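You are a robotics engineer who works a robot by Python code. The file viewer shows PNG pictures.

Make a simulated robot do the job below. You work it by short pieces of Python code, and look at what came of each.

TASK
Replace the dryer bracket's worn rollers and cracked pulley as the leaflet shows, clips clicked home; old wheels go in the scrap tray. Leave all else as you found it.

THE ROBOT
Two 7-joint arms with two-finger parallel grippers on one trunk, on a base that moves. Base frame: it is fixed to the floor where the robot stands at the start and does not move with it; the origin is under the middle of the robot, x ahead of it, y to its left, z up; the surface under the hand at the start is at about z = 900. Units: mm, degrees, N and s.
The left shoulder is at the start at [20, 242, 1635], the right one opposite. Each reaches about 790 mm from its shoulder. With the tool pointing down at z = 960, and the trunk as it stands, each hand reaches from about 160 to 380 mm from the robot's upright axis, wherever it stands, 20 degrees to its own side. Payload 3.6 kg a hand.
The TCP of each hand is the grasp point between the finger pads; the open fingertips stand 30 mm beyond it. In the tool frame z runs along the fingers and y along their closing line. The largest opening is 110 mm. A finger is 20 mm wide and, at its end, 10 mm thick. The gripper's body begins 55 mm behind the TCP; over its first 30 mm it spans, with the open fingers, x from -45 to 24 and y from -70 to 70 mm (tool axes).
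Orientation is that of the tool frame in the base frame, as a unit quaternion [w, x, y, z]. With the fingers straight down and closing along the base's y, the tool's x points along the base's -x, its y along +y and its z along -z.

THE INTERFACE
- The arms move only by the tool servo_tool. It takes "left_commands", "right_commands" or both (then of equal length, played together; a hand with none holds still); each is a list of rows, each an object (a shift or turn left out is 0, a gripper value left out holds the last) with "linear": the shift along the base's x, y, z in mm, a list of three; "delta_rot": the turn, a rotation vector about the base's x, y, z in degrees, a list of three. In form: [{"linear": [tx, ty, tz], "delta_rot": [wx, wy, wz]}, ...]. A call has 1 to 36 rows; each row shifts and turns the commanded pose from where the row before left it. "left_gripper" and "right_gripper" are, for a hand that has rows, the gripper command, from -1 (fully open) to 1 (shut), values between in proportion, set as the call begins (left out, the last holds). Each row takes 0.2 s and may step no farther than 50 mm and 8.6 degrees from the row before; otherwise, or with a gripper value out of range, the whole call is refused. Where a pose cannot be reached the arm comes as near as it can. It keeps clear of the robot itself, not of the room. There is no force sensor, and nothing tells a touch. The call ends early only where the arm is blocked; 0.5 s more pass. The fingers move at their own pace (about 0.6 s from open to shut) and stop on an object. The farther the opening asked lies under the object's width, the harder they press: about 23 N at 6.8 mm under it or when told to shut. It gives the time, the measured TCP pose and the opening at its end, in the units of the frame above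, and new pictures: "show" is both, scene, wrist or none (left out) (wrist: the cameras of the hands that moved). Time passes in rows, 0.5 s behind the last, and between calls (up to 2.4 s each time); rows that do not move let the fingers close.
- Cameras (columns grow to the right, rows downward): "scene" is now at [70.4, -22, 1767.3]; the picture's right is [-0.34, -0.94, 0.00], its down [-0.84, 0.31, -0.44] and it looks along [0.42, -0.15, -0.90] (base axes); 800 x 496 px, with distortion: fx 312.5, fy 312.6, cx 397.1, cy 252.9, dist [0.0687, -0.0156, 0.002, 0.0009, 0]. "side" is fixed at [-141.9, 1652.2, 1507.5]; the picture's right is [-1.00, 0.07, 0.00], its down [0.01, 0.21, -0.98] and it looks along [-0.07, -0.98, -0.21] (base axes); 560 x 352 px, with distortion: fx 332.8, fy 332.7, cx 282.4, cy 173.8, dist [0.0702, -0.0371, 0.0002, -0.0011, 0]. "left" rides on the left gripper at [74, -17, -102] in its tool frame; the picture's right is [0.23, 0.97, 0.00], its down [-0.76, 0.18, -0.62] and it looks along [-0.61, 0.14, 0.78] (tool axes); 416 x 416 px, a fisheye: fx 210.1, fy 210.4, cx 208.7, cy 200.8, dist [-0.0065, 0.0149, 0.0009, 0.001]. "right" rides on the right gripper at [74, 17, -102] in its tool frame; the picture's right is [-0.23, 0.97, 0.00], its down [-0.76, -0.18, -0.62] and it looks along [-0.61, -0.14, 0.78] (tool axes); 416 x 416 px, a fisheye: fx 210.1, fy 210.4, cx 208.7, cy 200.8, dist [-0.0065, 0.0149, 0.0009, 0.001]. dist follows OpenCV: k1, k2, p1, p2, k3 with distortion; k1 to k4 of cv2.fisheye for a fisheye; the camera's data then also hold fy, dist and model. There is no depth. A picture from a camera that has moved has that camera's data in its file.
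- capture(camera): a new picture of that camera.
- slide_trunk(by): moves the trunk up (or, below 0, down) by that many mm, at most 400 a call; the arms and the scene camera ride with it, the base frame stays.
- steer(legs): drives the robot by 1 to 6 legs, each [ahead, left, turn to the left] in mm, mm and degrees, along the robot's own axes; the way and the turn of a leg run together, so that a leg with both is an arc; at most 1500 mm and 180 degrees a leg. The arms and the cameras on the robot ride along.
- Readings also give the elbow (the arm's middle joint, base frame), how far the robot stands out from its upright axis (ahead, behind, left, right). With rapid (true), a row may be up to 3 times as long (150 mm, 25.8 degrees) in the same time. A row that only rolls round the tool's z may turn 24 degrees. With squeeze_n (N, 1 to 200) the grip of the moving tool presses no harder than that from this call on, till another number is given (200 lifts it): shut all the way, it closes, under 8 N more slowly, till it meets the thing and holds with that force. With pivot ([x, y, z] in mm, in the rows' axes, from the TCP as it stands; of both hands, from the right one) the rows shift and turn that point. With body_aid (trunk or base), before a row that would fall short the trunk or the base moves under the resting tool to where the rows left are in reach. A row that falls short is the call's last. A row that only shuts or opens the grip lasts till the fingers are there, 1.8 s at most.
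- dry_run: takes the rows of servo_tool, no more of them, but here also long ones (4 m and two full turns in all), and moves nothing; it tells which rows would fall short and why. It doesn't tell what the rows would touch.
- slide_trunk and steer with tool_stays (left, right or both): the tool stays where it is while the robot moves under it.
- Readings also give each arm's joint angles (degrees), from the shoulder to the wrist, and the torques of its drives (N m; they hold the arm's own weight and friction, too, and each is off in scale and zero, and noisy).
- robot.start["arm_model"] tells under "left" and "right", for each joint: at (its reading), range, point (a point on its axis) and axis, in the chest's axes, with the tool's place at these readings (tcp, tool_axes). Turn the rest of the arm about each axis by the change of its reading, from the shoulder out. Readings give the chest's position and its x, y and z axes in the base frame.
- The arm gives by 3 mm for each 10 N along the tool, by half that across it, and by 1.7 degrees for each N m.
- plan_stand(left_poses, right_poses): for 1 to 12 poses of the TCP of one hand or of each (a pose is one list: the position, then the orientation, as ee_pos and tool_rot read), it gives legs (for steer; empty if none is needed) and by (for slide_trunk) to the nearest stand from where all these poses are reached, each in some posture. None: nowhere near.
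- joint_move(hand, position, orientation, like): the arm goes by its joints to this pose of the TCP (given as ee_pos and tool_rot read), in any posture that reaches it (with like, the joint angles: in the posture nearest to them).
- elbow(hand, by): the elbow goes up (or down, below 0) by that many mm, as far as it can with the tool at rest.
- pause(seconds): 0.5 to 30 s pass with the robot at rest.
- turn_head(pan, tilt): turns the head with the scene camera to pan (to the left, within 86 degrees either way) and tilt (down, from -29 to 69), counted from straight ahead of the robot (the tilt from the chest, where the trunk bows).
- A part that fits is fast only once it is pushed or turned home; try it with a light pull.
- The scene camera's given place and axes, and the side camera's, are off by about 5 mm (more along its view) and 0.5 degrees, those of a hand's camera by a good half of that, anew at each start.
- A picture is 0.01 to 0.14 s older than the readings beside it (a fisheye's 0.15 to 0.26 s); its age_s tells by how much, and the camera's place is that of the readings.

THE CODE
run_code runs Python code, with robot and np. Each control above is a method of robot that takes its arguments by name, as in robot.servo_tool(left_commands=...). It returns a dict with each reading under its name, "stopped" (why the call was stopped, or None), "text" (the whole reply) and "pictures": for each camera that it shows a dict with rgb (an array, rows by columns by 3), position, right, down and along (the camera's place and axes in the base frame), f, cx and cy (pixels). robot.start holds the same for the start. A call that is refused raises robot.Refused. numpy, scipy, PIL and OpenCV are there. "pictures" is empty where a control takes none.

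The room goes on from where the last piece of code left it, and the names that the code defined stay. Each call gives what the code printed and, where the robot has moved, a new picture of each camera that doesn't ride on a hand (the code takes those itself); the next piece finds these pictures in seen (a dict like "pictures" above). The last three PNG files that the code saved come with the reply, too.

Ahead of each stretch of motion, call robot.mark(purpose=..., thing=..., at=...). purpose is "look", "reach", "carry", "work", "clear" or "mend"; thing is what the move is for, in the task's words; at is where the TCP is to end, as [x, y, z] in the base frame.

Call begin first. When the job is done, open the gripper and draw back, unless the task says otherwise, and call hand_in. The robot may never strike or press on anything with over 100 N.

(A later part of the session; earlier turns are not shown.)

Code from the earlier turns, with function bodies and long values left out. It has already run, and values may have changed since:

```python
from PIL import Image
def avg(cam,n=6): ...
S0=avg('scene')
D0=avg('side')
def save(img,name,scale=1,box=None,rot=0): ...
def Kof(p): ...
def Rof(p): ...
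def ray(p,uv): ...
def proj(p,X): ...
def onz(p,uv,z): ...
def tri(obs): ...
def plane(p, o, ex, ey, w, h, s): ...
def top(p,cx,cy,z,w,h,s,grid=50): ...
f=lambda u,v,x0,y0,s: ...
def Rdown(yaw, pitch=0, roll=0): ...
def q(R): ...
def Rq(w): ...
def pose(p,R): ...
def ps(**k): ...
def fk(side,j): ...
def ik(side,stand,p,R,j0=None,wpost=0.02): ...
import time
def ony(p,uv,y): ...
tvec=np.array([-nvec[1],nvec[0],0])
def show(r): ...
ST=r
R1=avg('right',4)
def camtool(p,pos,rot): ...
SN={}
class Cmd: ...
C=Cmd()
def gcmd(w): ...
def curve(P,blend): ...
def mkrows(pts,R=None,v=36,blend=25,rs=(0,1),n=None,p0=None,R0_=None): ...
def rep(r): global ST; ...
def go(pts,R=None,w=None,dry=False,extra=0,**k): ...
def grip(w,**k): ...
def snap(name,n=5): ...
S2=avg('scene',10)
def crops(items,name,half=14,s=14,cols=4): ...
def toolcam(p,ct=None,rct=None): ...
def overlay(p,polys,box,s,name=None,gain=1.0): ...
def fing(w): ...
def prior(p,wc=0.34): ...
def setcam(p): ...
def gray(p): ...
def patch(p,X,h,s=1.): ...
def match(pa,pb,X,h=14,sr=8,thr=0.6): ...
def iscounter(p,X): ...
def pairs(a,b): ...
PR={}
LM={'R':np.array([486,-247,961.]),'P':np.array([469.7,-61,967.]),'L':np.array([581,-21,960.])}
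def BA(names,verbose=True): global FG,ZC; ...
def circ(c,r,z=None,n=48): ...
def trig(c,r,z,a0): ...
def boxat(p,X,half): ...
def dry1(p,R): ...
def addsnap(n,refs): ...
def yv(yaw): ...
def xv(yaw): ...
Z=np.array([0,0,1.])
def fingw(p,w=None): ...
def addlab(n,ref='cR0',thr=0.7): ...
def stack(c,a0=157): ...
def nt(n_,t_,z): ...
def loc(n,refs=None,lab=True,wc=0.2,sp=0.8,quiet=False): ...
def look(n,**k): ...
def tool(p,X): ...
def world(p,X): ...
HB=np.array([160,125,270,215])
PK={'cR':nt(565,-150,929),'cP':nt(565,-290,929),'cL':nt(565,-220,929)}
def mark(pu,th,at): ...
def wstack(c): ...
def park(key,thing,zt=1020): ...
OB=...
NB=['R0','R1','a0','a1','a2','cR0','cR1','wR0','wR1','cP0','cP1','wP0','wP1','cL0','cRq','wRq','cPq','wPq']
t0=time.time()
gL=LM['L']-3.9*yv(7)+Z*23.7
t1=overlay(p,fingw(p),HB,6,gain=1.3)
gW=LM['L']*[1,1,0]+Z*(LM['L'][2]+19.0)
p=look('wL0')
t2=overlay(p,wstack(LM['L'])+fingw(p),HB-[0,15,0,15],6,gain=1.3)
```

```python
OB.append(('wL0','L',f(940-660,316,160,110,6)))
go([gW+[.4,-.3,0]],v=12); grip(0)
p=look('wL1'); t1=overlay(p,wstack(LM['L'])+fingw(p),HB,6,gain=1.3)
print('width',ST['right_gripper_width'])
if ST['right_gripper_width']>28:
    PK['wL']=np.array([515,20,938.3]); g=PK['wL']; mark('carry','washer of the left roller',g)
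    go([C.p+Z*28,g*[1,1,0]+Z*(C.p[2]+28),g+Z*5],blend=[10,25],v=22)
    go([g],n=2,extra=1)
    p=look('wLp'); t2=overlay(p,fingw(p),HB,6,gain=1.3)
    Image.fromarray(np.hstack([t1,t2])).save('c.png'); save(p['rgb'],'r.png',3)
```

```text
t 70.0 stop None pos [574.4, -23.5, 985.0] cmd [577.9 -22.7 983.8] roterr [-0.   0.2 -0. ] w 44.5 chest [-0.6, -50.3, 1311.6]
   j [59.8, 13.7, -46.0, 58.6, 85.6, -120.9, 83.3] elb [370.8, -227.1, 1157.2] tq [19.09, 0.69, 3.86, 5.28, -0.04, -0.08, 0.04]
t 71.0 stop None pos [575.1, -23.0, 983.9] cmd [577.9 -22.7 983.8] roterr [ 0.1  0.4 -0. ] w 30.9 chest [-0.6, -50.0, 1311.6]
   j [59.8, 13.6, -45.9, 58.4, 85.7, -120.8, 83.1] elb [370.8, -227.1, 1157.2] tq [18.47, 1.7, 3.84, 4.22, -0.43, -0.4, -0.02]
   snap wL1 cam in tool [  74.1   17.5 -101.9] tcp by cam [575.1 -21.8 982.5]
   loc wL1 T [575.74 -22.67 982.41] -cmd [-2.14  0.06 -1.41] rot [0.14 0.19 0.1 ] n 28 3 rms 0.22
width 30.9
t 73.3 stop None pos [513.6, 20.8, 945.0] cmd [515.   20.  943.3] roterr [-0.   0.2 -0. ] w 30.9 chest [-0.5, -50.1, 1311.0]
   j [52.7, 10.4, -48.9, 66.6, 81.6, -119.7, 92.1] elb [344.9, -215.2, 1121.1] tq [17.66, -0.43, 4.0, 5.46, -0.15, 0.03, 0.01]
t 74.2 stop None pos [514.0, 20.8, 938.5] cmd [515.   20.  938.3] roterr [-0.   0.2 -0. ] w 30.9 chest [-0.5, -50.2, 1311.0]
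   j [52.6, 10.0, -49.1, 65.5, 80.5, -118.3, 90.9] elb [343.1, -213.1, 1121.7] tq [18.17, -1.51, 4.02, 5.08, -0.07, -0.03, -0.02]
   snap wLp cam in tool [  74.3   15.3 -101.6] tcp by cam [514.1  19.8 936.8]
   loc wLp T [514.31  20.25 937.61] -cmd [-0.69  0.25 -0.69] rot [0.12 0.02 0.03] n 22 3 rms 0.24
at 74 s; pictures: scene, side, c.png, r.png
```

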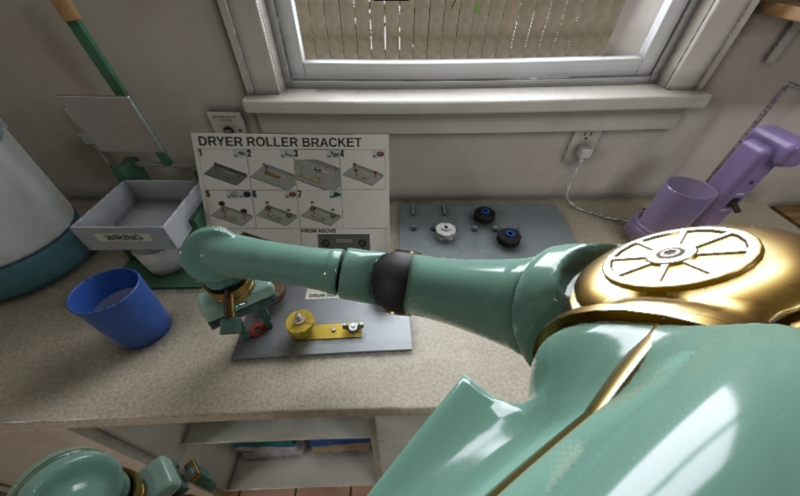

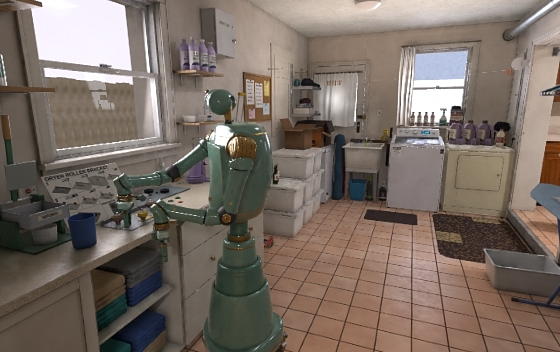

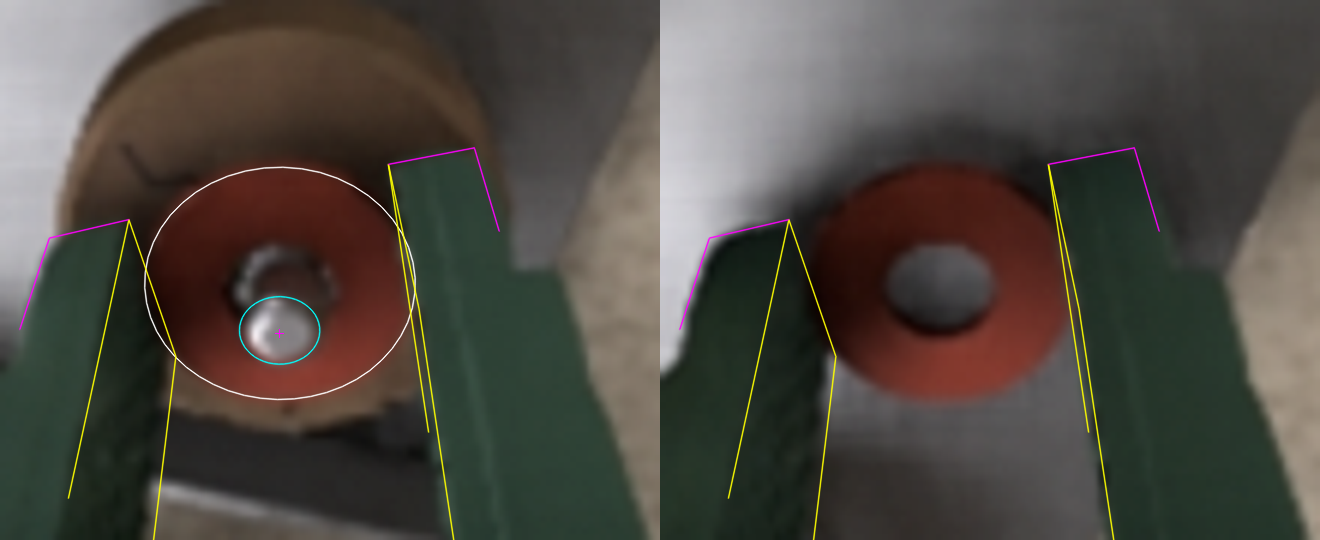

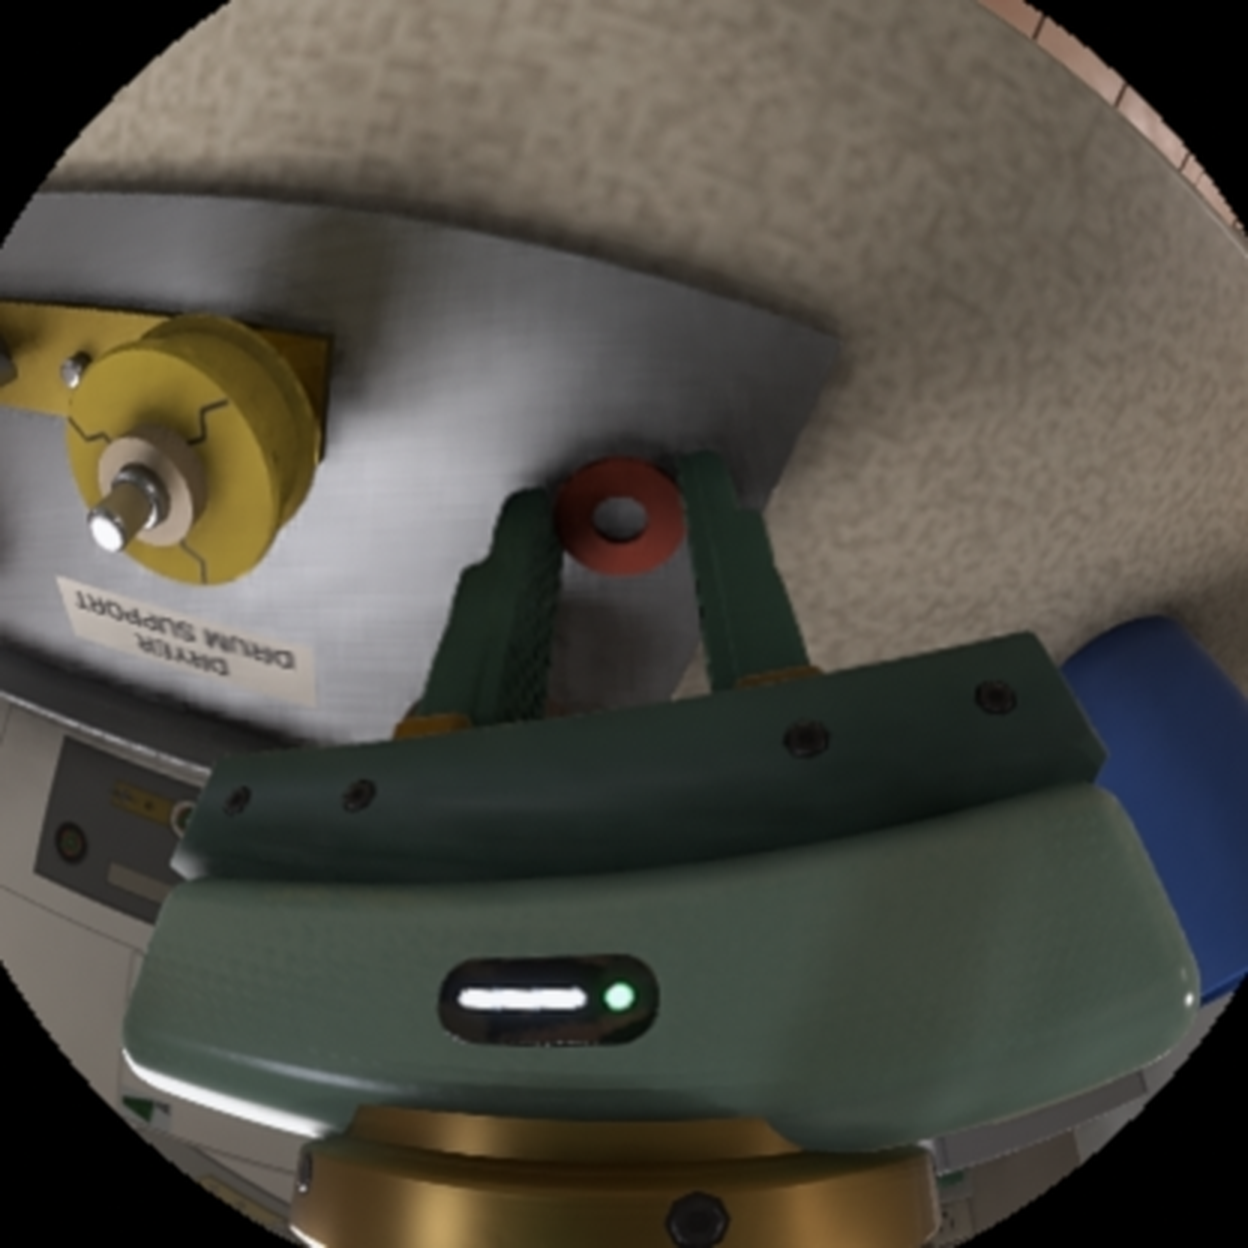

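```python
mark('clear','washer of the left roller',C.p+Z*20)
grip(44); p=look('wLq'); t1=overlay(p,fingw(p),HB,6,gain=1.3)
g=LM['L']*[1,1,0]+Z*961; mark('reach','worn left roller',g)
go([C.p*[1,1,0]+Z*1012,g*[1,1,0]+Z*1012,g+Z*25],Rdown(-23),w=74,blend=[25,15],v=30,rs=(0.2,0.85),extra=1)
p=look('oL0')
def wheel(c,r=28,zf=-18,zb=-38): return [([c],(255,0,255)),(circ(c,r,c[2]+zf),(255,255,255)),(circ(c,r,c[2]+zb),(255,255,0)),(circ(c,11,c[2]-12.3),(0,255,255))]
t2=overlay(p,wheel(LM['L'])+fingw(p),np.array([130,100,295,235]),4,gain=1.3)
Image.fromarray(np.hstack([t1,t2])).save('c.png')
print('tray',onz(D0,[f(681,462,130,130,8),f(745,470,130,130,8),f(945,425,130,130,8),f(900,436,130,130,8)],900))
for z in(925,940): print(onz(D0,[f(681,437,130,130,8),f(948,392,130,130,8),f(900,385,130,130,8)],z),onz(S0,[f(420,1040,560,100,6),f(745,1065,560,100,6)],z))
```

```text
t 74.9 stop None pos [513.5, 20.7, 938.7] cmd [515.   20.  938.3] roterr [ 0.1  0.2 -0. ] w 44.1 chest [-0.5, -50.2, 1311.0]
   j [52.5, 10.1, -49.1, 65.7, 80.6, -118.4, 91.0] elb [346.0, -214.4, 1122.4] tq [17.88, -0.45, 3.82, 5.24, -0.07, 0.08, -0.02]
   snap wLq cam in tool [  74.3   15.4 -101.7] tcp by cam [513.6  19.9 937.1]
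   loc wLq T [514.55  20.56 938.06] -cmd [-0.45  0.56 -0.24] rot [0.13 0.02 0.03] n 20 3 rms 0.23
t 76.8 stop None pos [575.3, -21.0, 987.8] cmd [577.5 -22.4 986. ] roterr [ 0.2  0.3 -0.1] w 73.6 chest [-0.5, -50.3, 1311.0]
   j [59.8, 13.3, -44.9, 58.6, 85.6, -122.0, 113.5] elb [370.0, -225.4, 1154.4] tq [19.33, 0.53, 3.83, 5.34, -0.09, 0.04, -0.02]
   snap oL0 cam in tool [  72.7   14.3 -101.7] tcp by cam [576.  -23.5 986.2]
   loc oL0 T [576.78 -22.21 988.88] -cmd [-0.7   0.21  2.88] rot [0.1  0.16 0.08] n 13 3 rms 0.23
tray [[ 200.2 -780.6  900. ]
 [ 138.  -746.2  900. ]
 [ -38.3 -912.6  900. ]
 [   3.4 -869.4  900. ]]
[[ 198.5 -775.8  925. ]
 [ -40.5 -949.4  925. ]
 [   8.8 -984.9  925. ]] [[ 179.4 -760.9  925. ]
 [ 121.1 -887.4  925. ]]
[[ 189.8 -713.3  940. ]
 [ -43.1 -882.4  940. ]
 [   4.9 -917.   940. ]] [[ 177.4 -747.8  940. ]
 [ 120.2 -872.   940. ]]
at 77 s; pictures: scene, side, c.png
```

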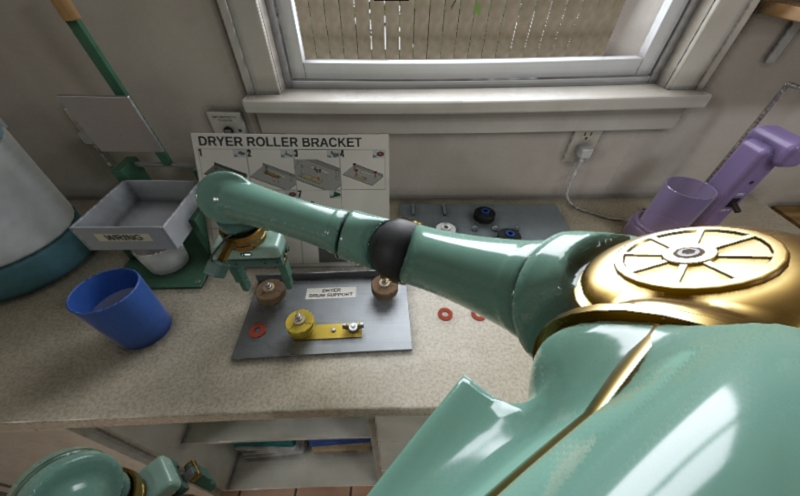

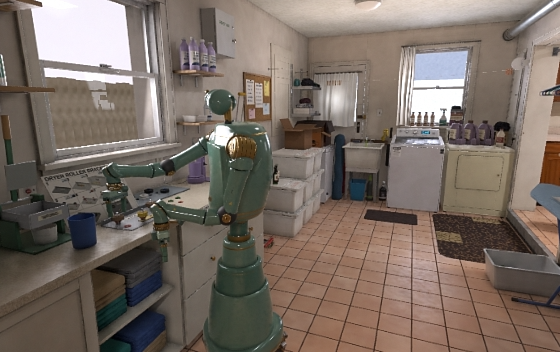

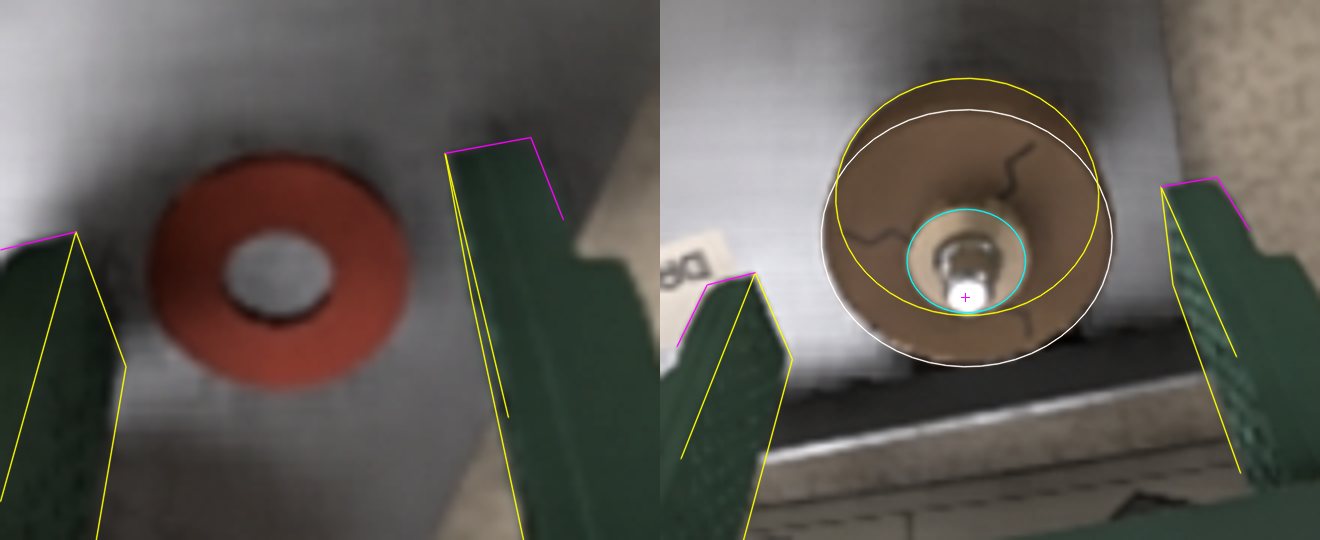

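```python
go([g+[.8,0,0]],v=12); grip(0)
p=look('oL1'); WB=np.array([130,110,295,245]); t1=overlay(p,wheel(LM['L'])+fingw(p),WB,4,gain=1.3)
mark('carry','worn left roller',[110,-800,940])
go([C.p+Z*56],n=8)
p=snap('oL2'); t2=overlay(p,[],WB,4,gain=1.3)
Image.fromarray(np.hstack([t1,t2])).save('c.png')
for tgt in [[nt(430,-480,1020)],[nt(430,-480,1020),nt(420,-700,1000),nt(420,-700,940)]]:
    go(tgt,dry=True,v=40)
```

```text
t 77.8 stop None pos [577.8, -23.0, 960.6] cmd [578.3 -22.4 961. ] roterr [ 0.2  0.2 -0.1] w 73.6 chest [-0.4, -50.2, 1311.0]
   j [58.7, 12.3, -45.5, 54.7, 81.2, -116.1, 108.6] elb [365.9, -223.8, 1149.4] tq [18.76, 0.17, 3.57, 5.29, -0.1, -0.01, 0.01]
t 78.8 stop None pos [576.7, -22.3, 959.9] cmd [578.3 -22.4 961. ] roterr [0.2 0.2 0. ] w 57.1 chest [-0.8, -48.6, 1309.9]
   j [58.6, 12.4, -45.4, 55.0, 81.3, -116.1, 108.7] elb [365.9, -223.8, 1149.4] tq [19.41, 1.35, 3.99, 4.86, -0.41, -0.4, -0.03]
   snap oL1 cam in tool [  73.5   16.7 -104.2] tcp by cam [577.6 -22.2 960.8]
   loc oL1 T [577.86 -22.09 959.67] -cmd [-0.42  0.33 -1.33] rot [0.15 0.11 0.18] n 7 3 rms 0.32
t 80.7 stop None pos [577.1, -22.6, 1016.9] cmd [ 578.3  -22.4 1017. ] roterr [0.  0.1 0. ] w 57.1 chest [-0.9, -49.0, 1309.9]
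   j [61.8, 14.0, -44.1, 61.2, 90.5, -128.2, 118.3] elb [377.7, -227.9, 1164.5] tq [20.33, -0.33, 4.09, 4.89, 0.0, -0.06, -0.02]
   snap oL2 cam in tool [  73.    16.2 -102.3] tcp by cam [ 578.3  -23.1 1015.9]
23 every row is in reach
31 every row is in reach
at 81 s; pictures: scene, side, c.png
```

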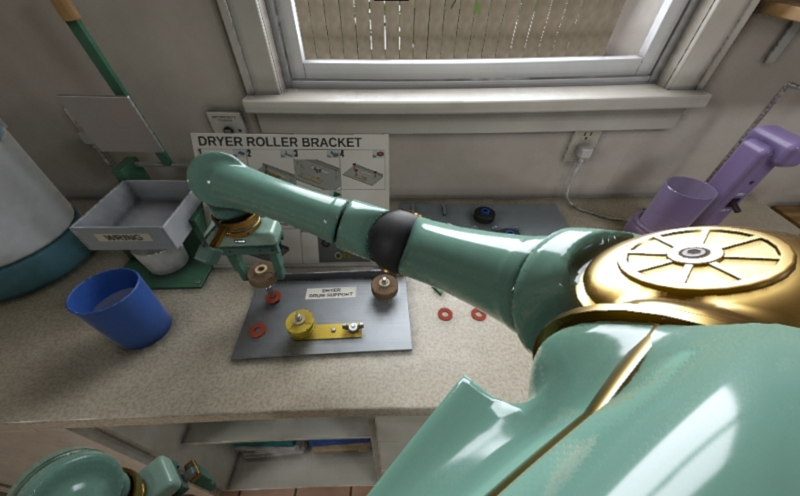

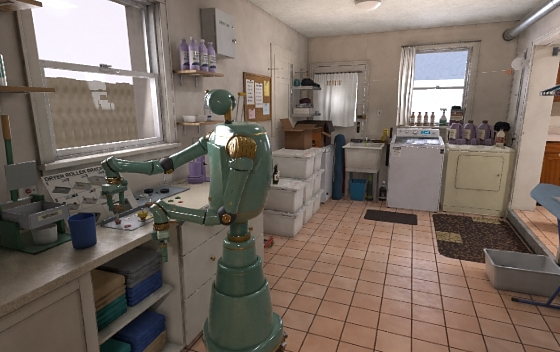

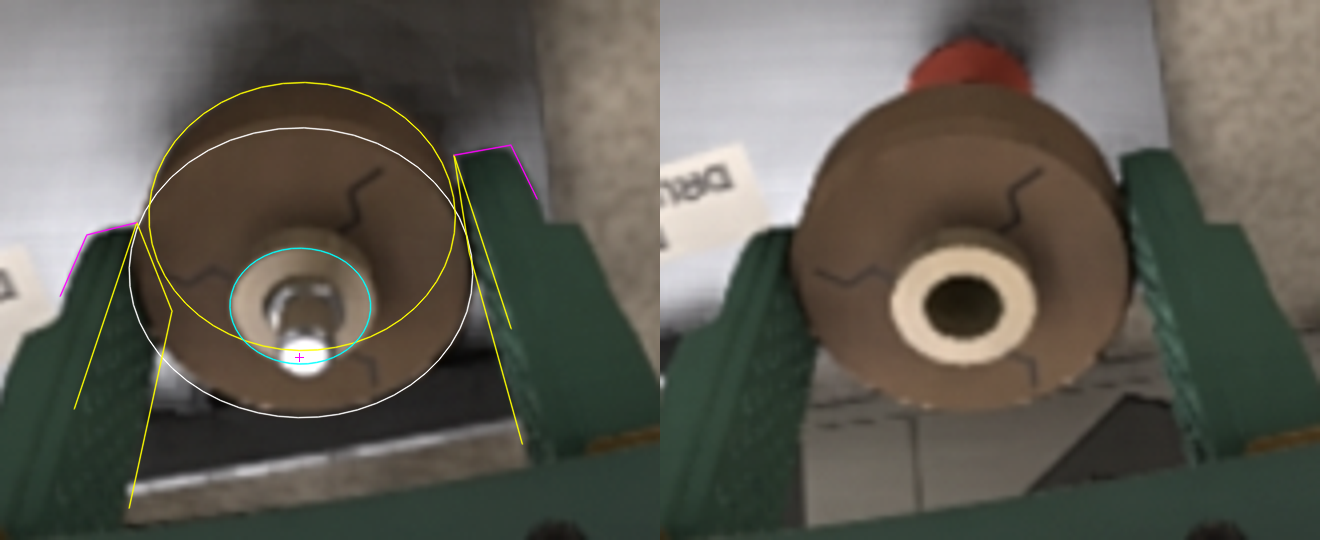

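```python
pts=[nt(520,60,1035),nt(520,-330,1035),nt(400,-560,1030)]
go(pts,Rdown(-35),dry=True,v=44,blend=[60,120])
go(pts,Rdown(-35),v=44,blend=[60,120],extra=1)
p=look('tr0',lab=False); save(p['rgb'],'r.png',3)
Image.fromarray(top(p,100,-780,900,460,360,3,50)).save('t.png')
```

```text
23 every row is in reach
t 85.8 stop None pos [131.9, -674.7, 1031.4] cmd [ 134.1 -675.  1030. ] roterr [0.1 0.3 0.1] w 57.0 chest [-1.7, -50.5, 1309.8]
   j [53.8, 140.8, -116.0, 104.0, 132.1, -43.3, 6.4] elb [7.6, -537.6, 1442.6] tq [-6.8, 9.27, 3.73, -1.89, -0.14, 0.04, 0.1]
   snap tr0 cam in tool [  73.2   15.1 -101.1] tcp by cam [ 132.1 -676.3 1029.2]
   loc tr0 T [ 132.52 -675.45 1030.31] -cmd [-1.6  -0.46  0.31] rot [0.07 0.17 0.03] n 0 0 rms 0.00
at 86 s; pictures: scene, side, r.png, t.png
```

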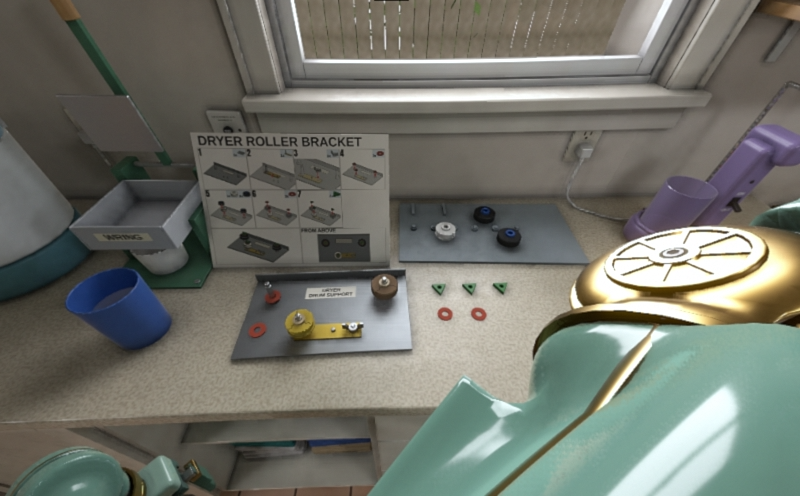

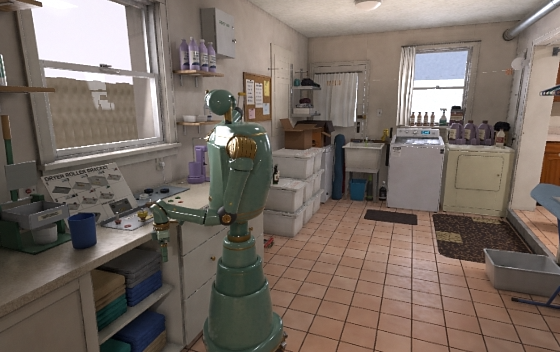

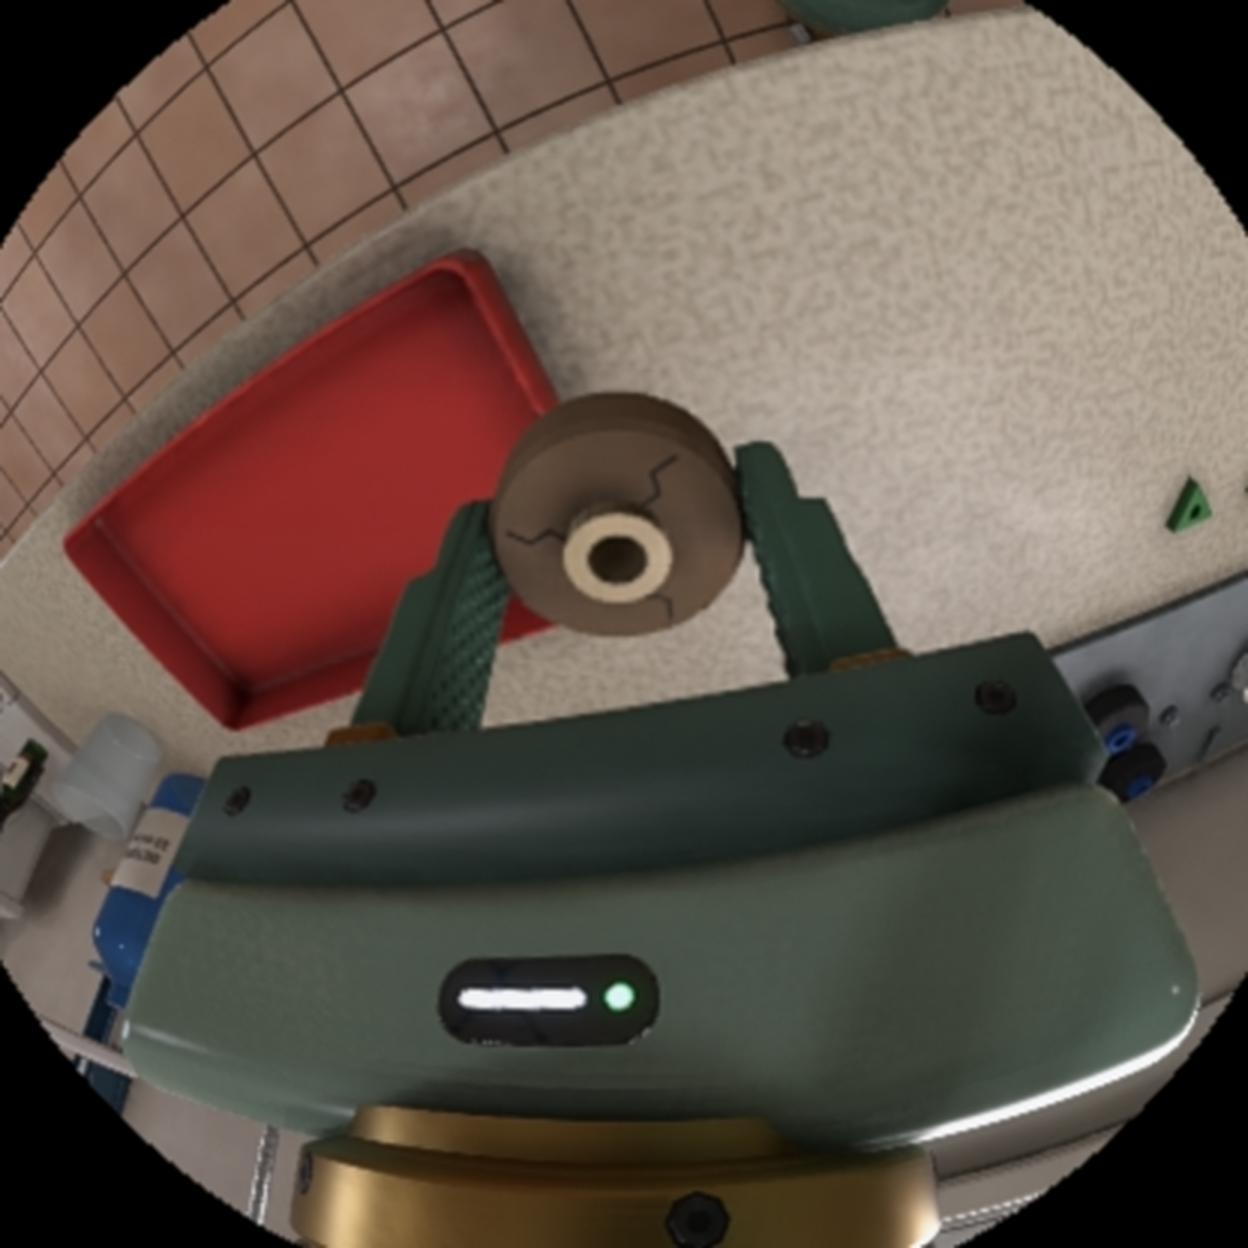

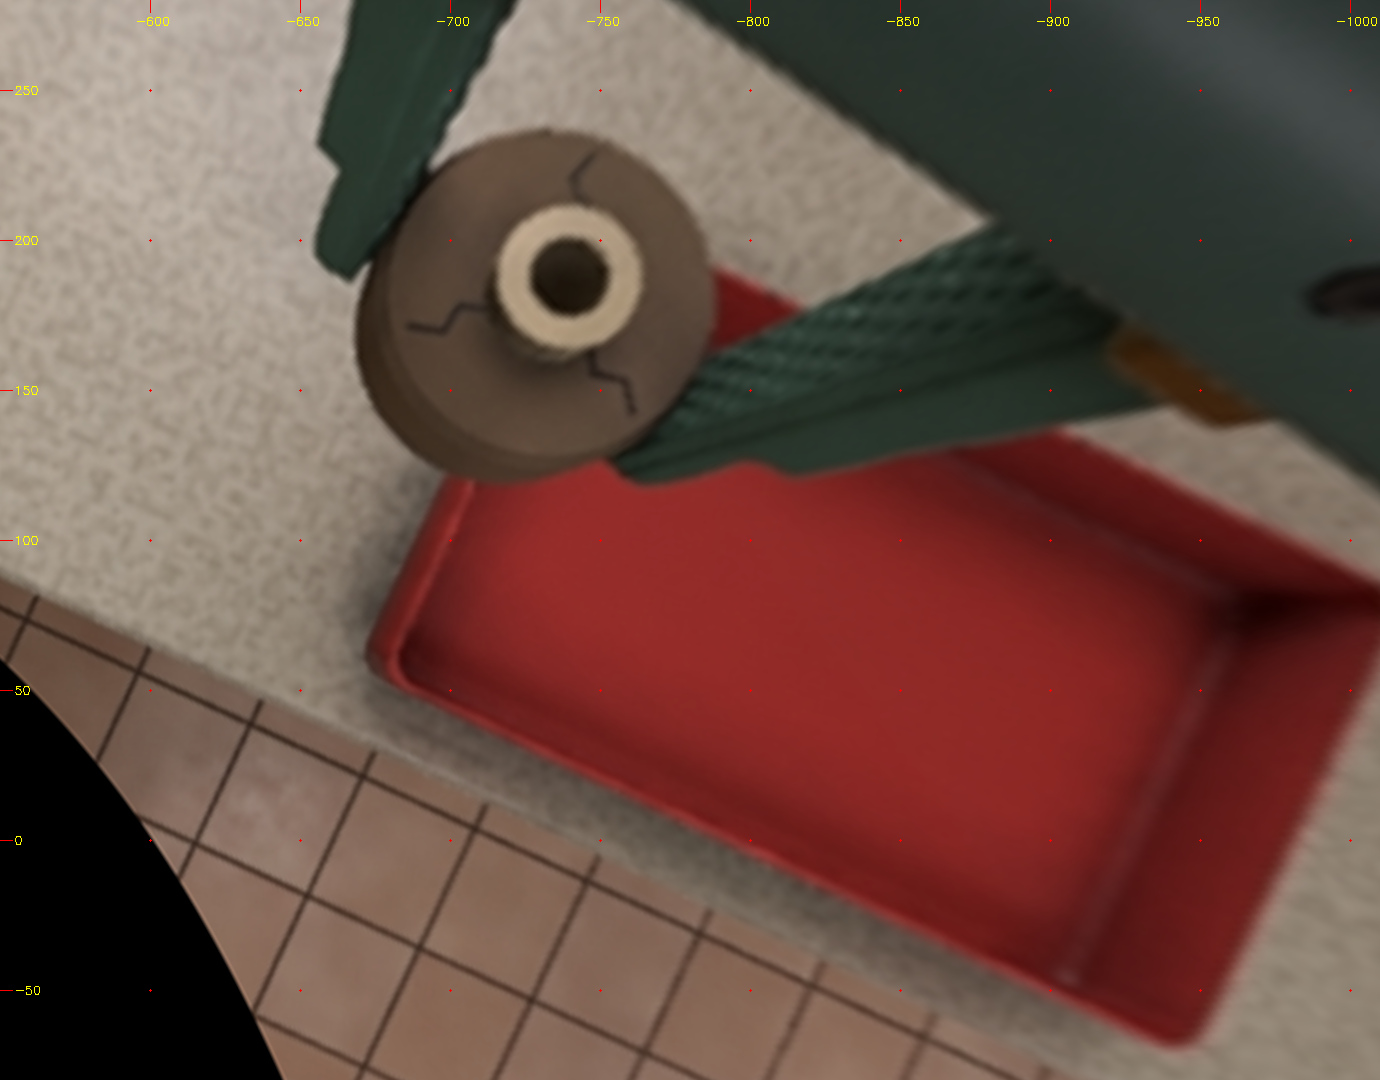

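```python
NW={'p':np.array([601,-464,935.]),'A':np.array([613,-599,935.]),'B':np.array([510,-598,935.])}
crops([(SN['R1'],NW['p']),(SN['a2'],NW['p']),(SN['cR0'],NW['p']),(SN['cP0'],NW['p']),
       (SN['R1'],NW['A']),(SN['a2'],NW['A']),(SN['cR0'],NW['A']),(SN['tr0'],NW['A']),
       (SN['a2'],NW['B']),(SN['cRq'],NW['B']),(SN['wRq'],NW['B']),(SN['tr0'],NW['B'])],'c.png',half=24,s=8)
```

```text
at 86 s; pictures: c.png
```

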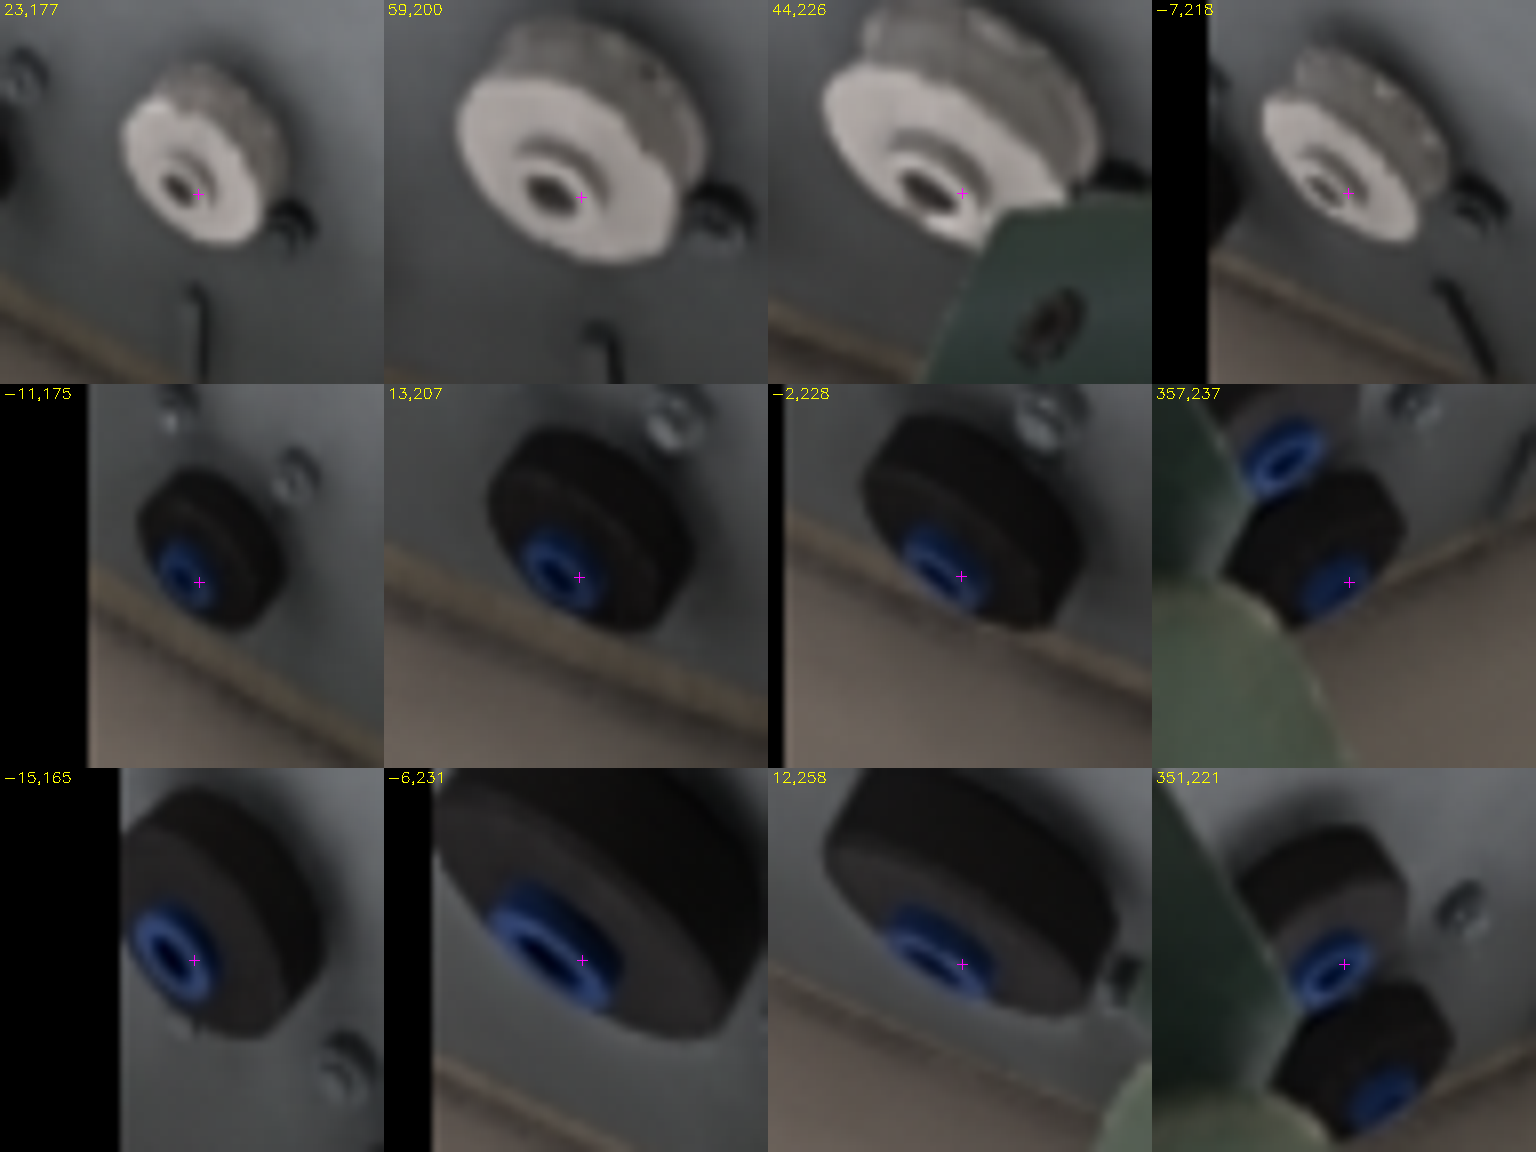

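```python
OW={'p':[('R1',f(179,189,23,177,8)),('a2',f(551-384,195,59,200,8)),('cR0',f(929-768,192,44,226,8)),('cP0',f(1325-1152,188,-7,218,8))],
'A':[('R1',f(181,578-384,-11,175,8)),('a2',f(556-384,575-384,13,207,8)),('cR0',f(938-768,577-384,-2,228,8)),('tr0',f(1338-1152,591-384,357,237,8))],
'B':[('a2',f(172,957-768,-15,165,8)),('cRq',f(549-384,960-768,-6,231,8)),('wRq',f(935-768,963-768,12,258,8)),('tr0',f(1330-1152,974-768,351,221,8))]}
for k,o in OW.items():
    X,e=tri([(SN[n],uv) for n,uv in o]); NW[k]=X; print(k,X,e)
def nwheel(c,r=29,zf=-8,zb=-29): return [([c],(255,0,255)),(circ(c,r,c[2]+zf),(255,255,255)),(circ(c,r,c[2]+zb),(255,255,0)),(circ(c,11.5),(0,255,255))]
t=[overlay(SN[n],nwheel(NW[k],r),boxat(SN[n],NW[k]-[0,0,15],h),600/(2*h),gain=gn) for n,k,r,h,gn in [('wRq','B',29,25,3),('cRq','B',29,30,3),('cR0','p',26,25,1.3),('a2','p',26,20,1.3)]]
Image.fromarray(np.vstack([np.hstack(t[:2]),np.hstack(t[2:])])).save('c.png')
print('mat edge',tri([(SN['R1'],proj(R1,[563,-323,905])[0]),(S2,(399,261))]))
for z in (938,):
    go([nt(374,-728,1000),nt(374,-728,z)],Rdown(-24),dry=True)
```

```text
p [ 597.3 -468.8  937.5] [array([-0. , -0.1]), array([ 0. , -0.1]), array([-0.1, -0.1]), array([0. , 0.3])]
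A [ 609.5 -603.7  937.4] [array([ 0.2, -0. ]), array([ 0.1, -0. ]), array([-0.1, -0.4]), array([0.1, 0.4])]
B [ 507.1 -602.6  936.9] [array([0.1, 0.1]), array([ 0. , -0.4]), array([-0.1, -0.2]), array([0.2, 0.3])]
mat edge (array([ 593.7, -342.2,  926.2]), [array([-8.8, 16.7]), array([-0.9, 14.4])])
8 every row is in reach
at 86 s; pictures: scene, side, c.png
```

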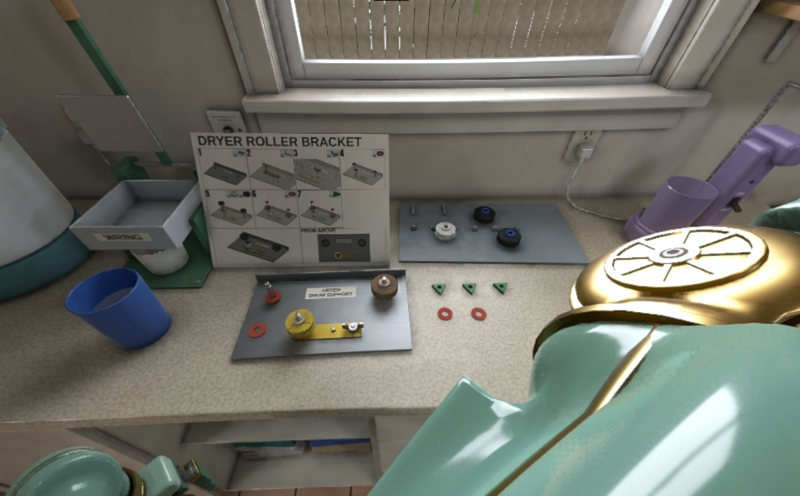

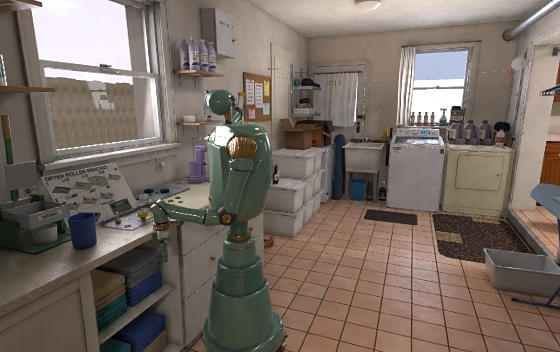

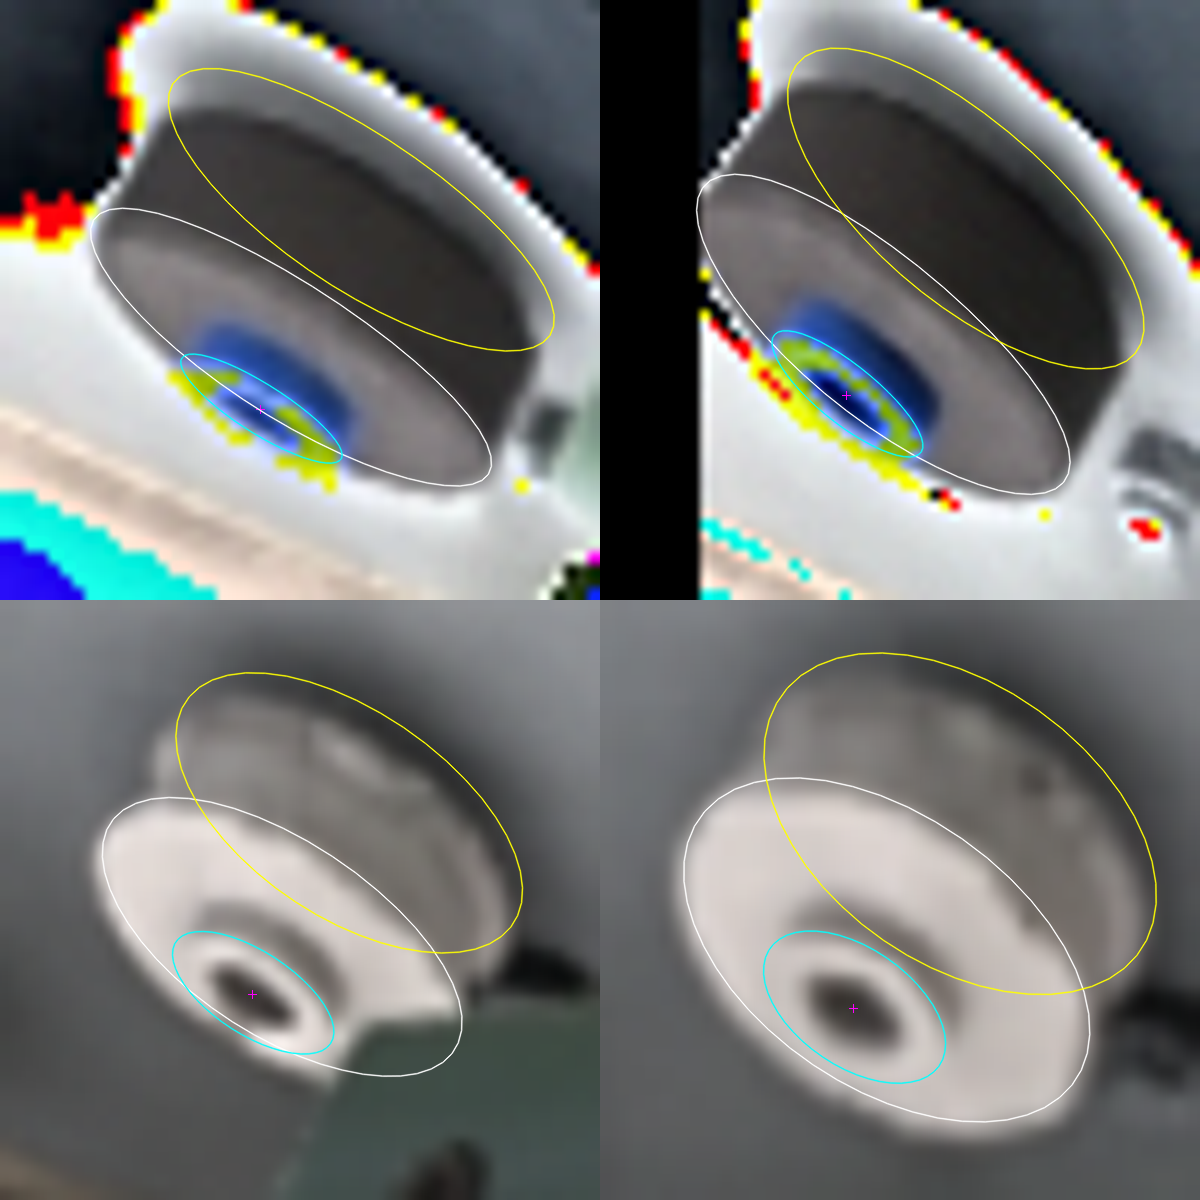

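```python
g=nt(376,-728,941); mark('carry','worn left roller',g)
go([g*[1,1,0]+Z*1020,g+Z*5],Rdown(-24),blend=40,v=32,rs=(0,0.7))
go([g],n=2,extra=1)
p=look('tr1',lab=False); save(p['rgb'],'r.png',3)
im=plane(p,nt(333,-725,915),-tvec,[0,0,-1],240,60,5); Image.fromarray(np.clip(im*1.8,0,255).astype(np.uint8)).save('t.png')
```

```text
t 88.0 stop None pos [40.6, -817.8, 947.5] cmd [  43.1 -818.2  946. ] roterr [-0.2  0.   0.2] w 57.4 chest [-1.5, -50.4, 1309.6]
   j [100.6, 135.4, -130.3, 45.4, 132.9, -72.7, -29.6] elb [-7.6, -560.0, 1264.3] tq [-9.96, -2.5, 3.75, -1.94, -0.1, -0.01, -0.02]
t 88.6 stop None pos [41.4, -817.6, 942.2] cmd [  43.1 -818.2  941. ] roterr [-0.2 -0.1  0.2] w 57.3 chest [-1.5, -50.5, 1309.6]
   j [101.9, 135.1, -131.0, 44.3, 132.5, -72.5, -30.0] elb [-4.0, -560.2, 1259.8] tq [-10.12, -1.5, 3.58, -1.59, -0.2, -0.08, -0.05]
   snap tr1 cam in tool [  73.4   16.8 -102.2] tcp by cam [  42.4 -817.5  941.1]
   loc tr1 T [  42.13 -817.65  941.47] -cmd [-0.97  0.59  0.47] rot [-0.14 -0.06  0.16] n 0 0 rms 0.00
at 89 s; pictures: scene, side, r.png, t.png
```

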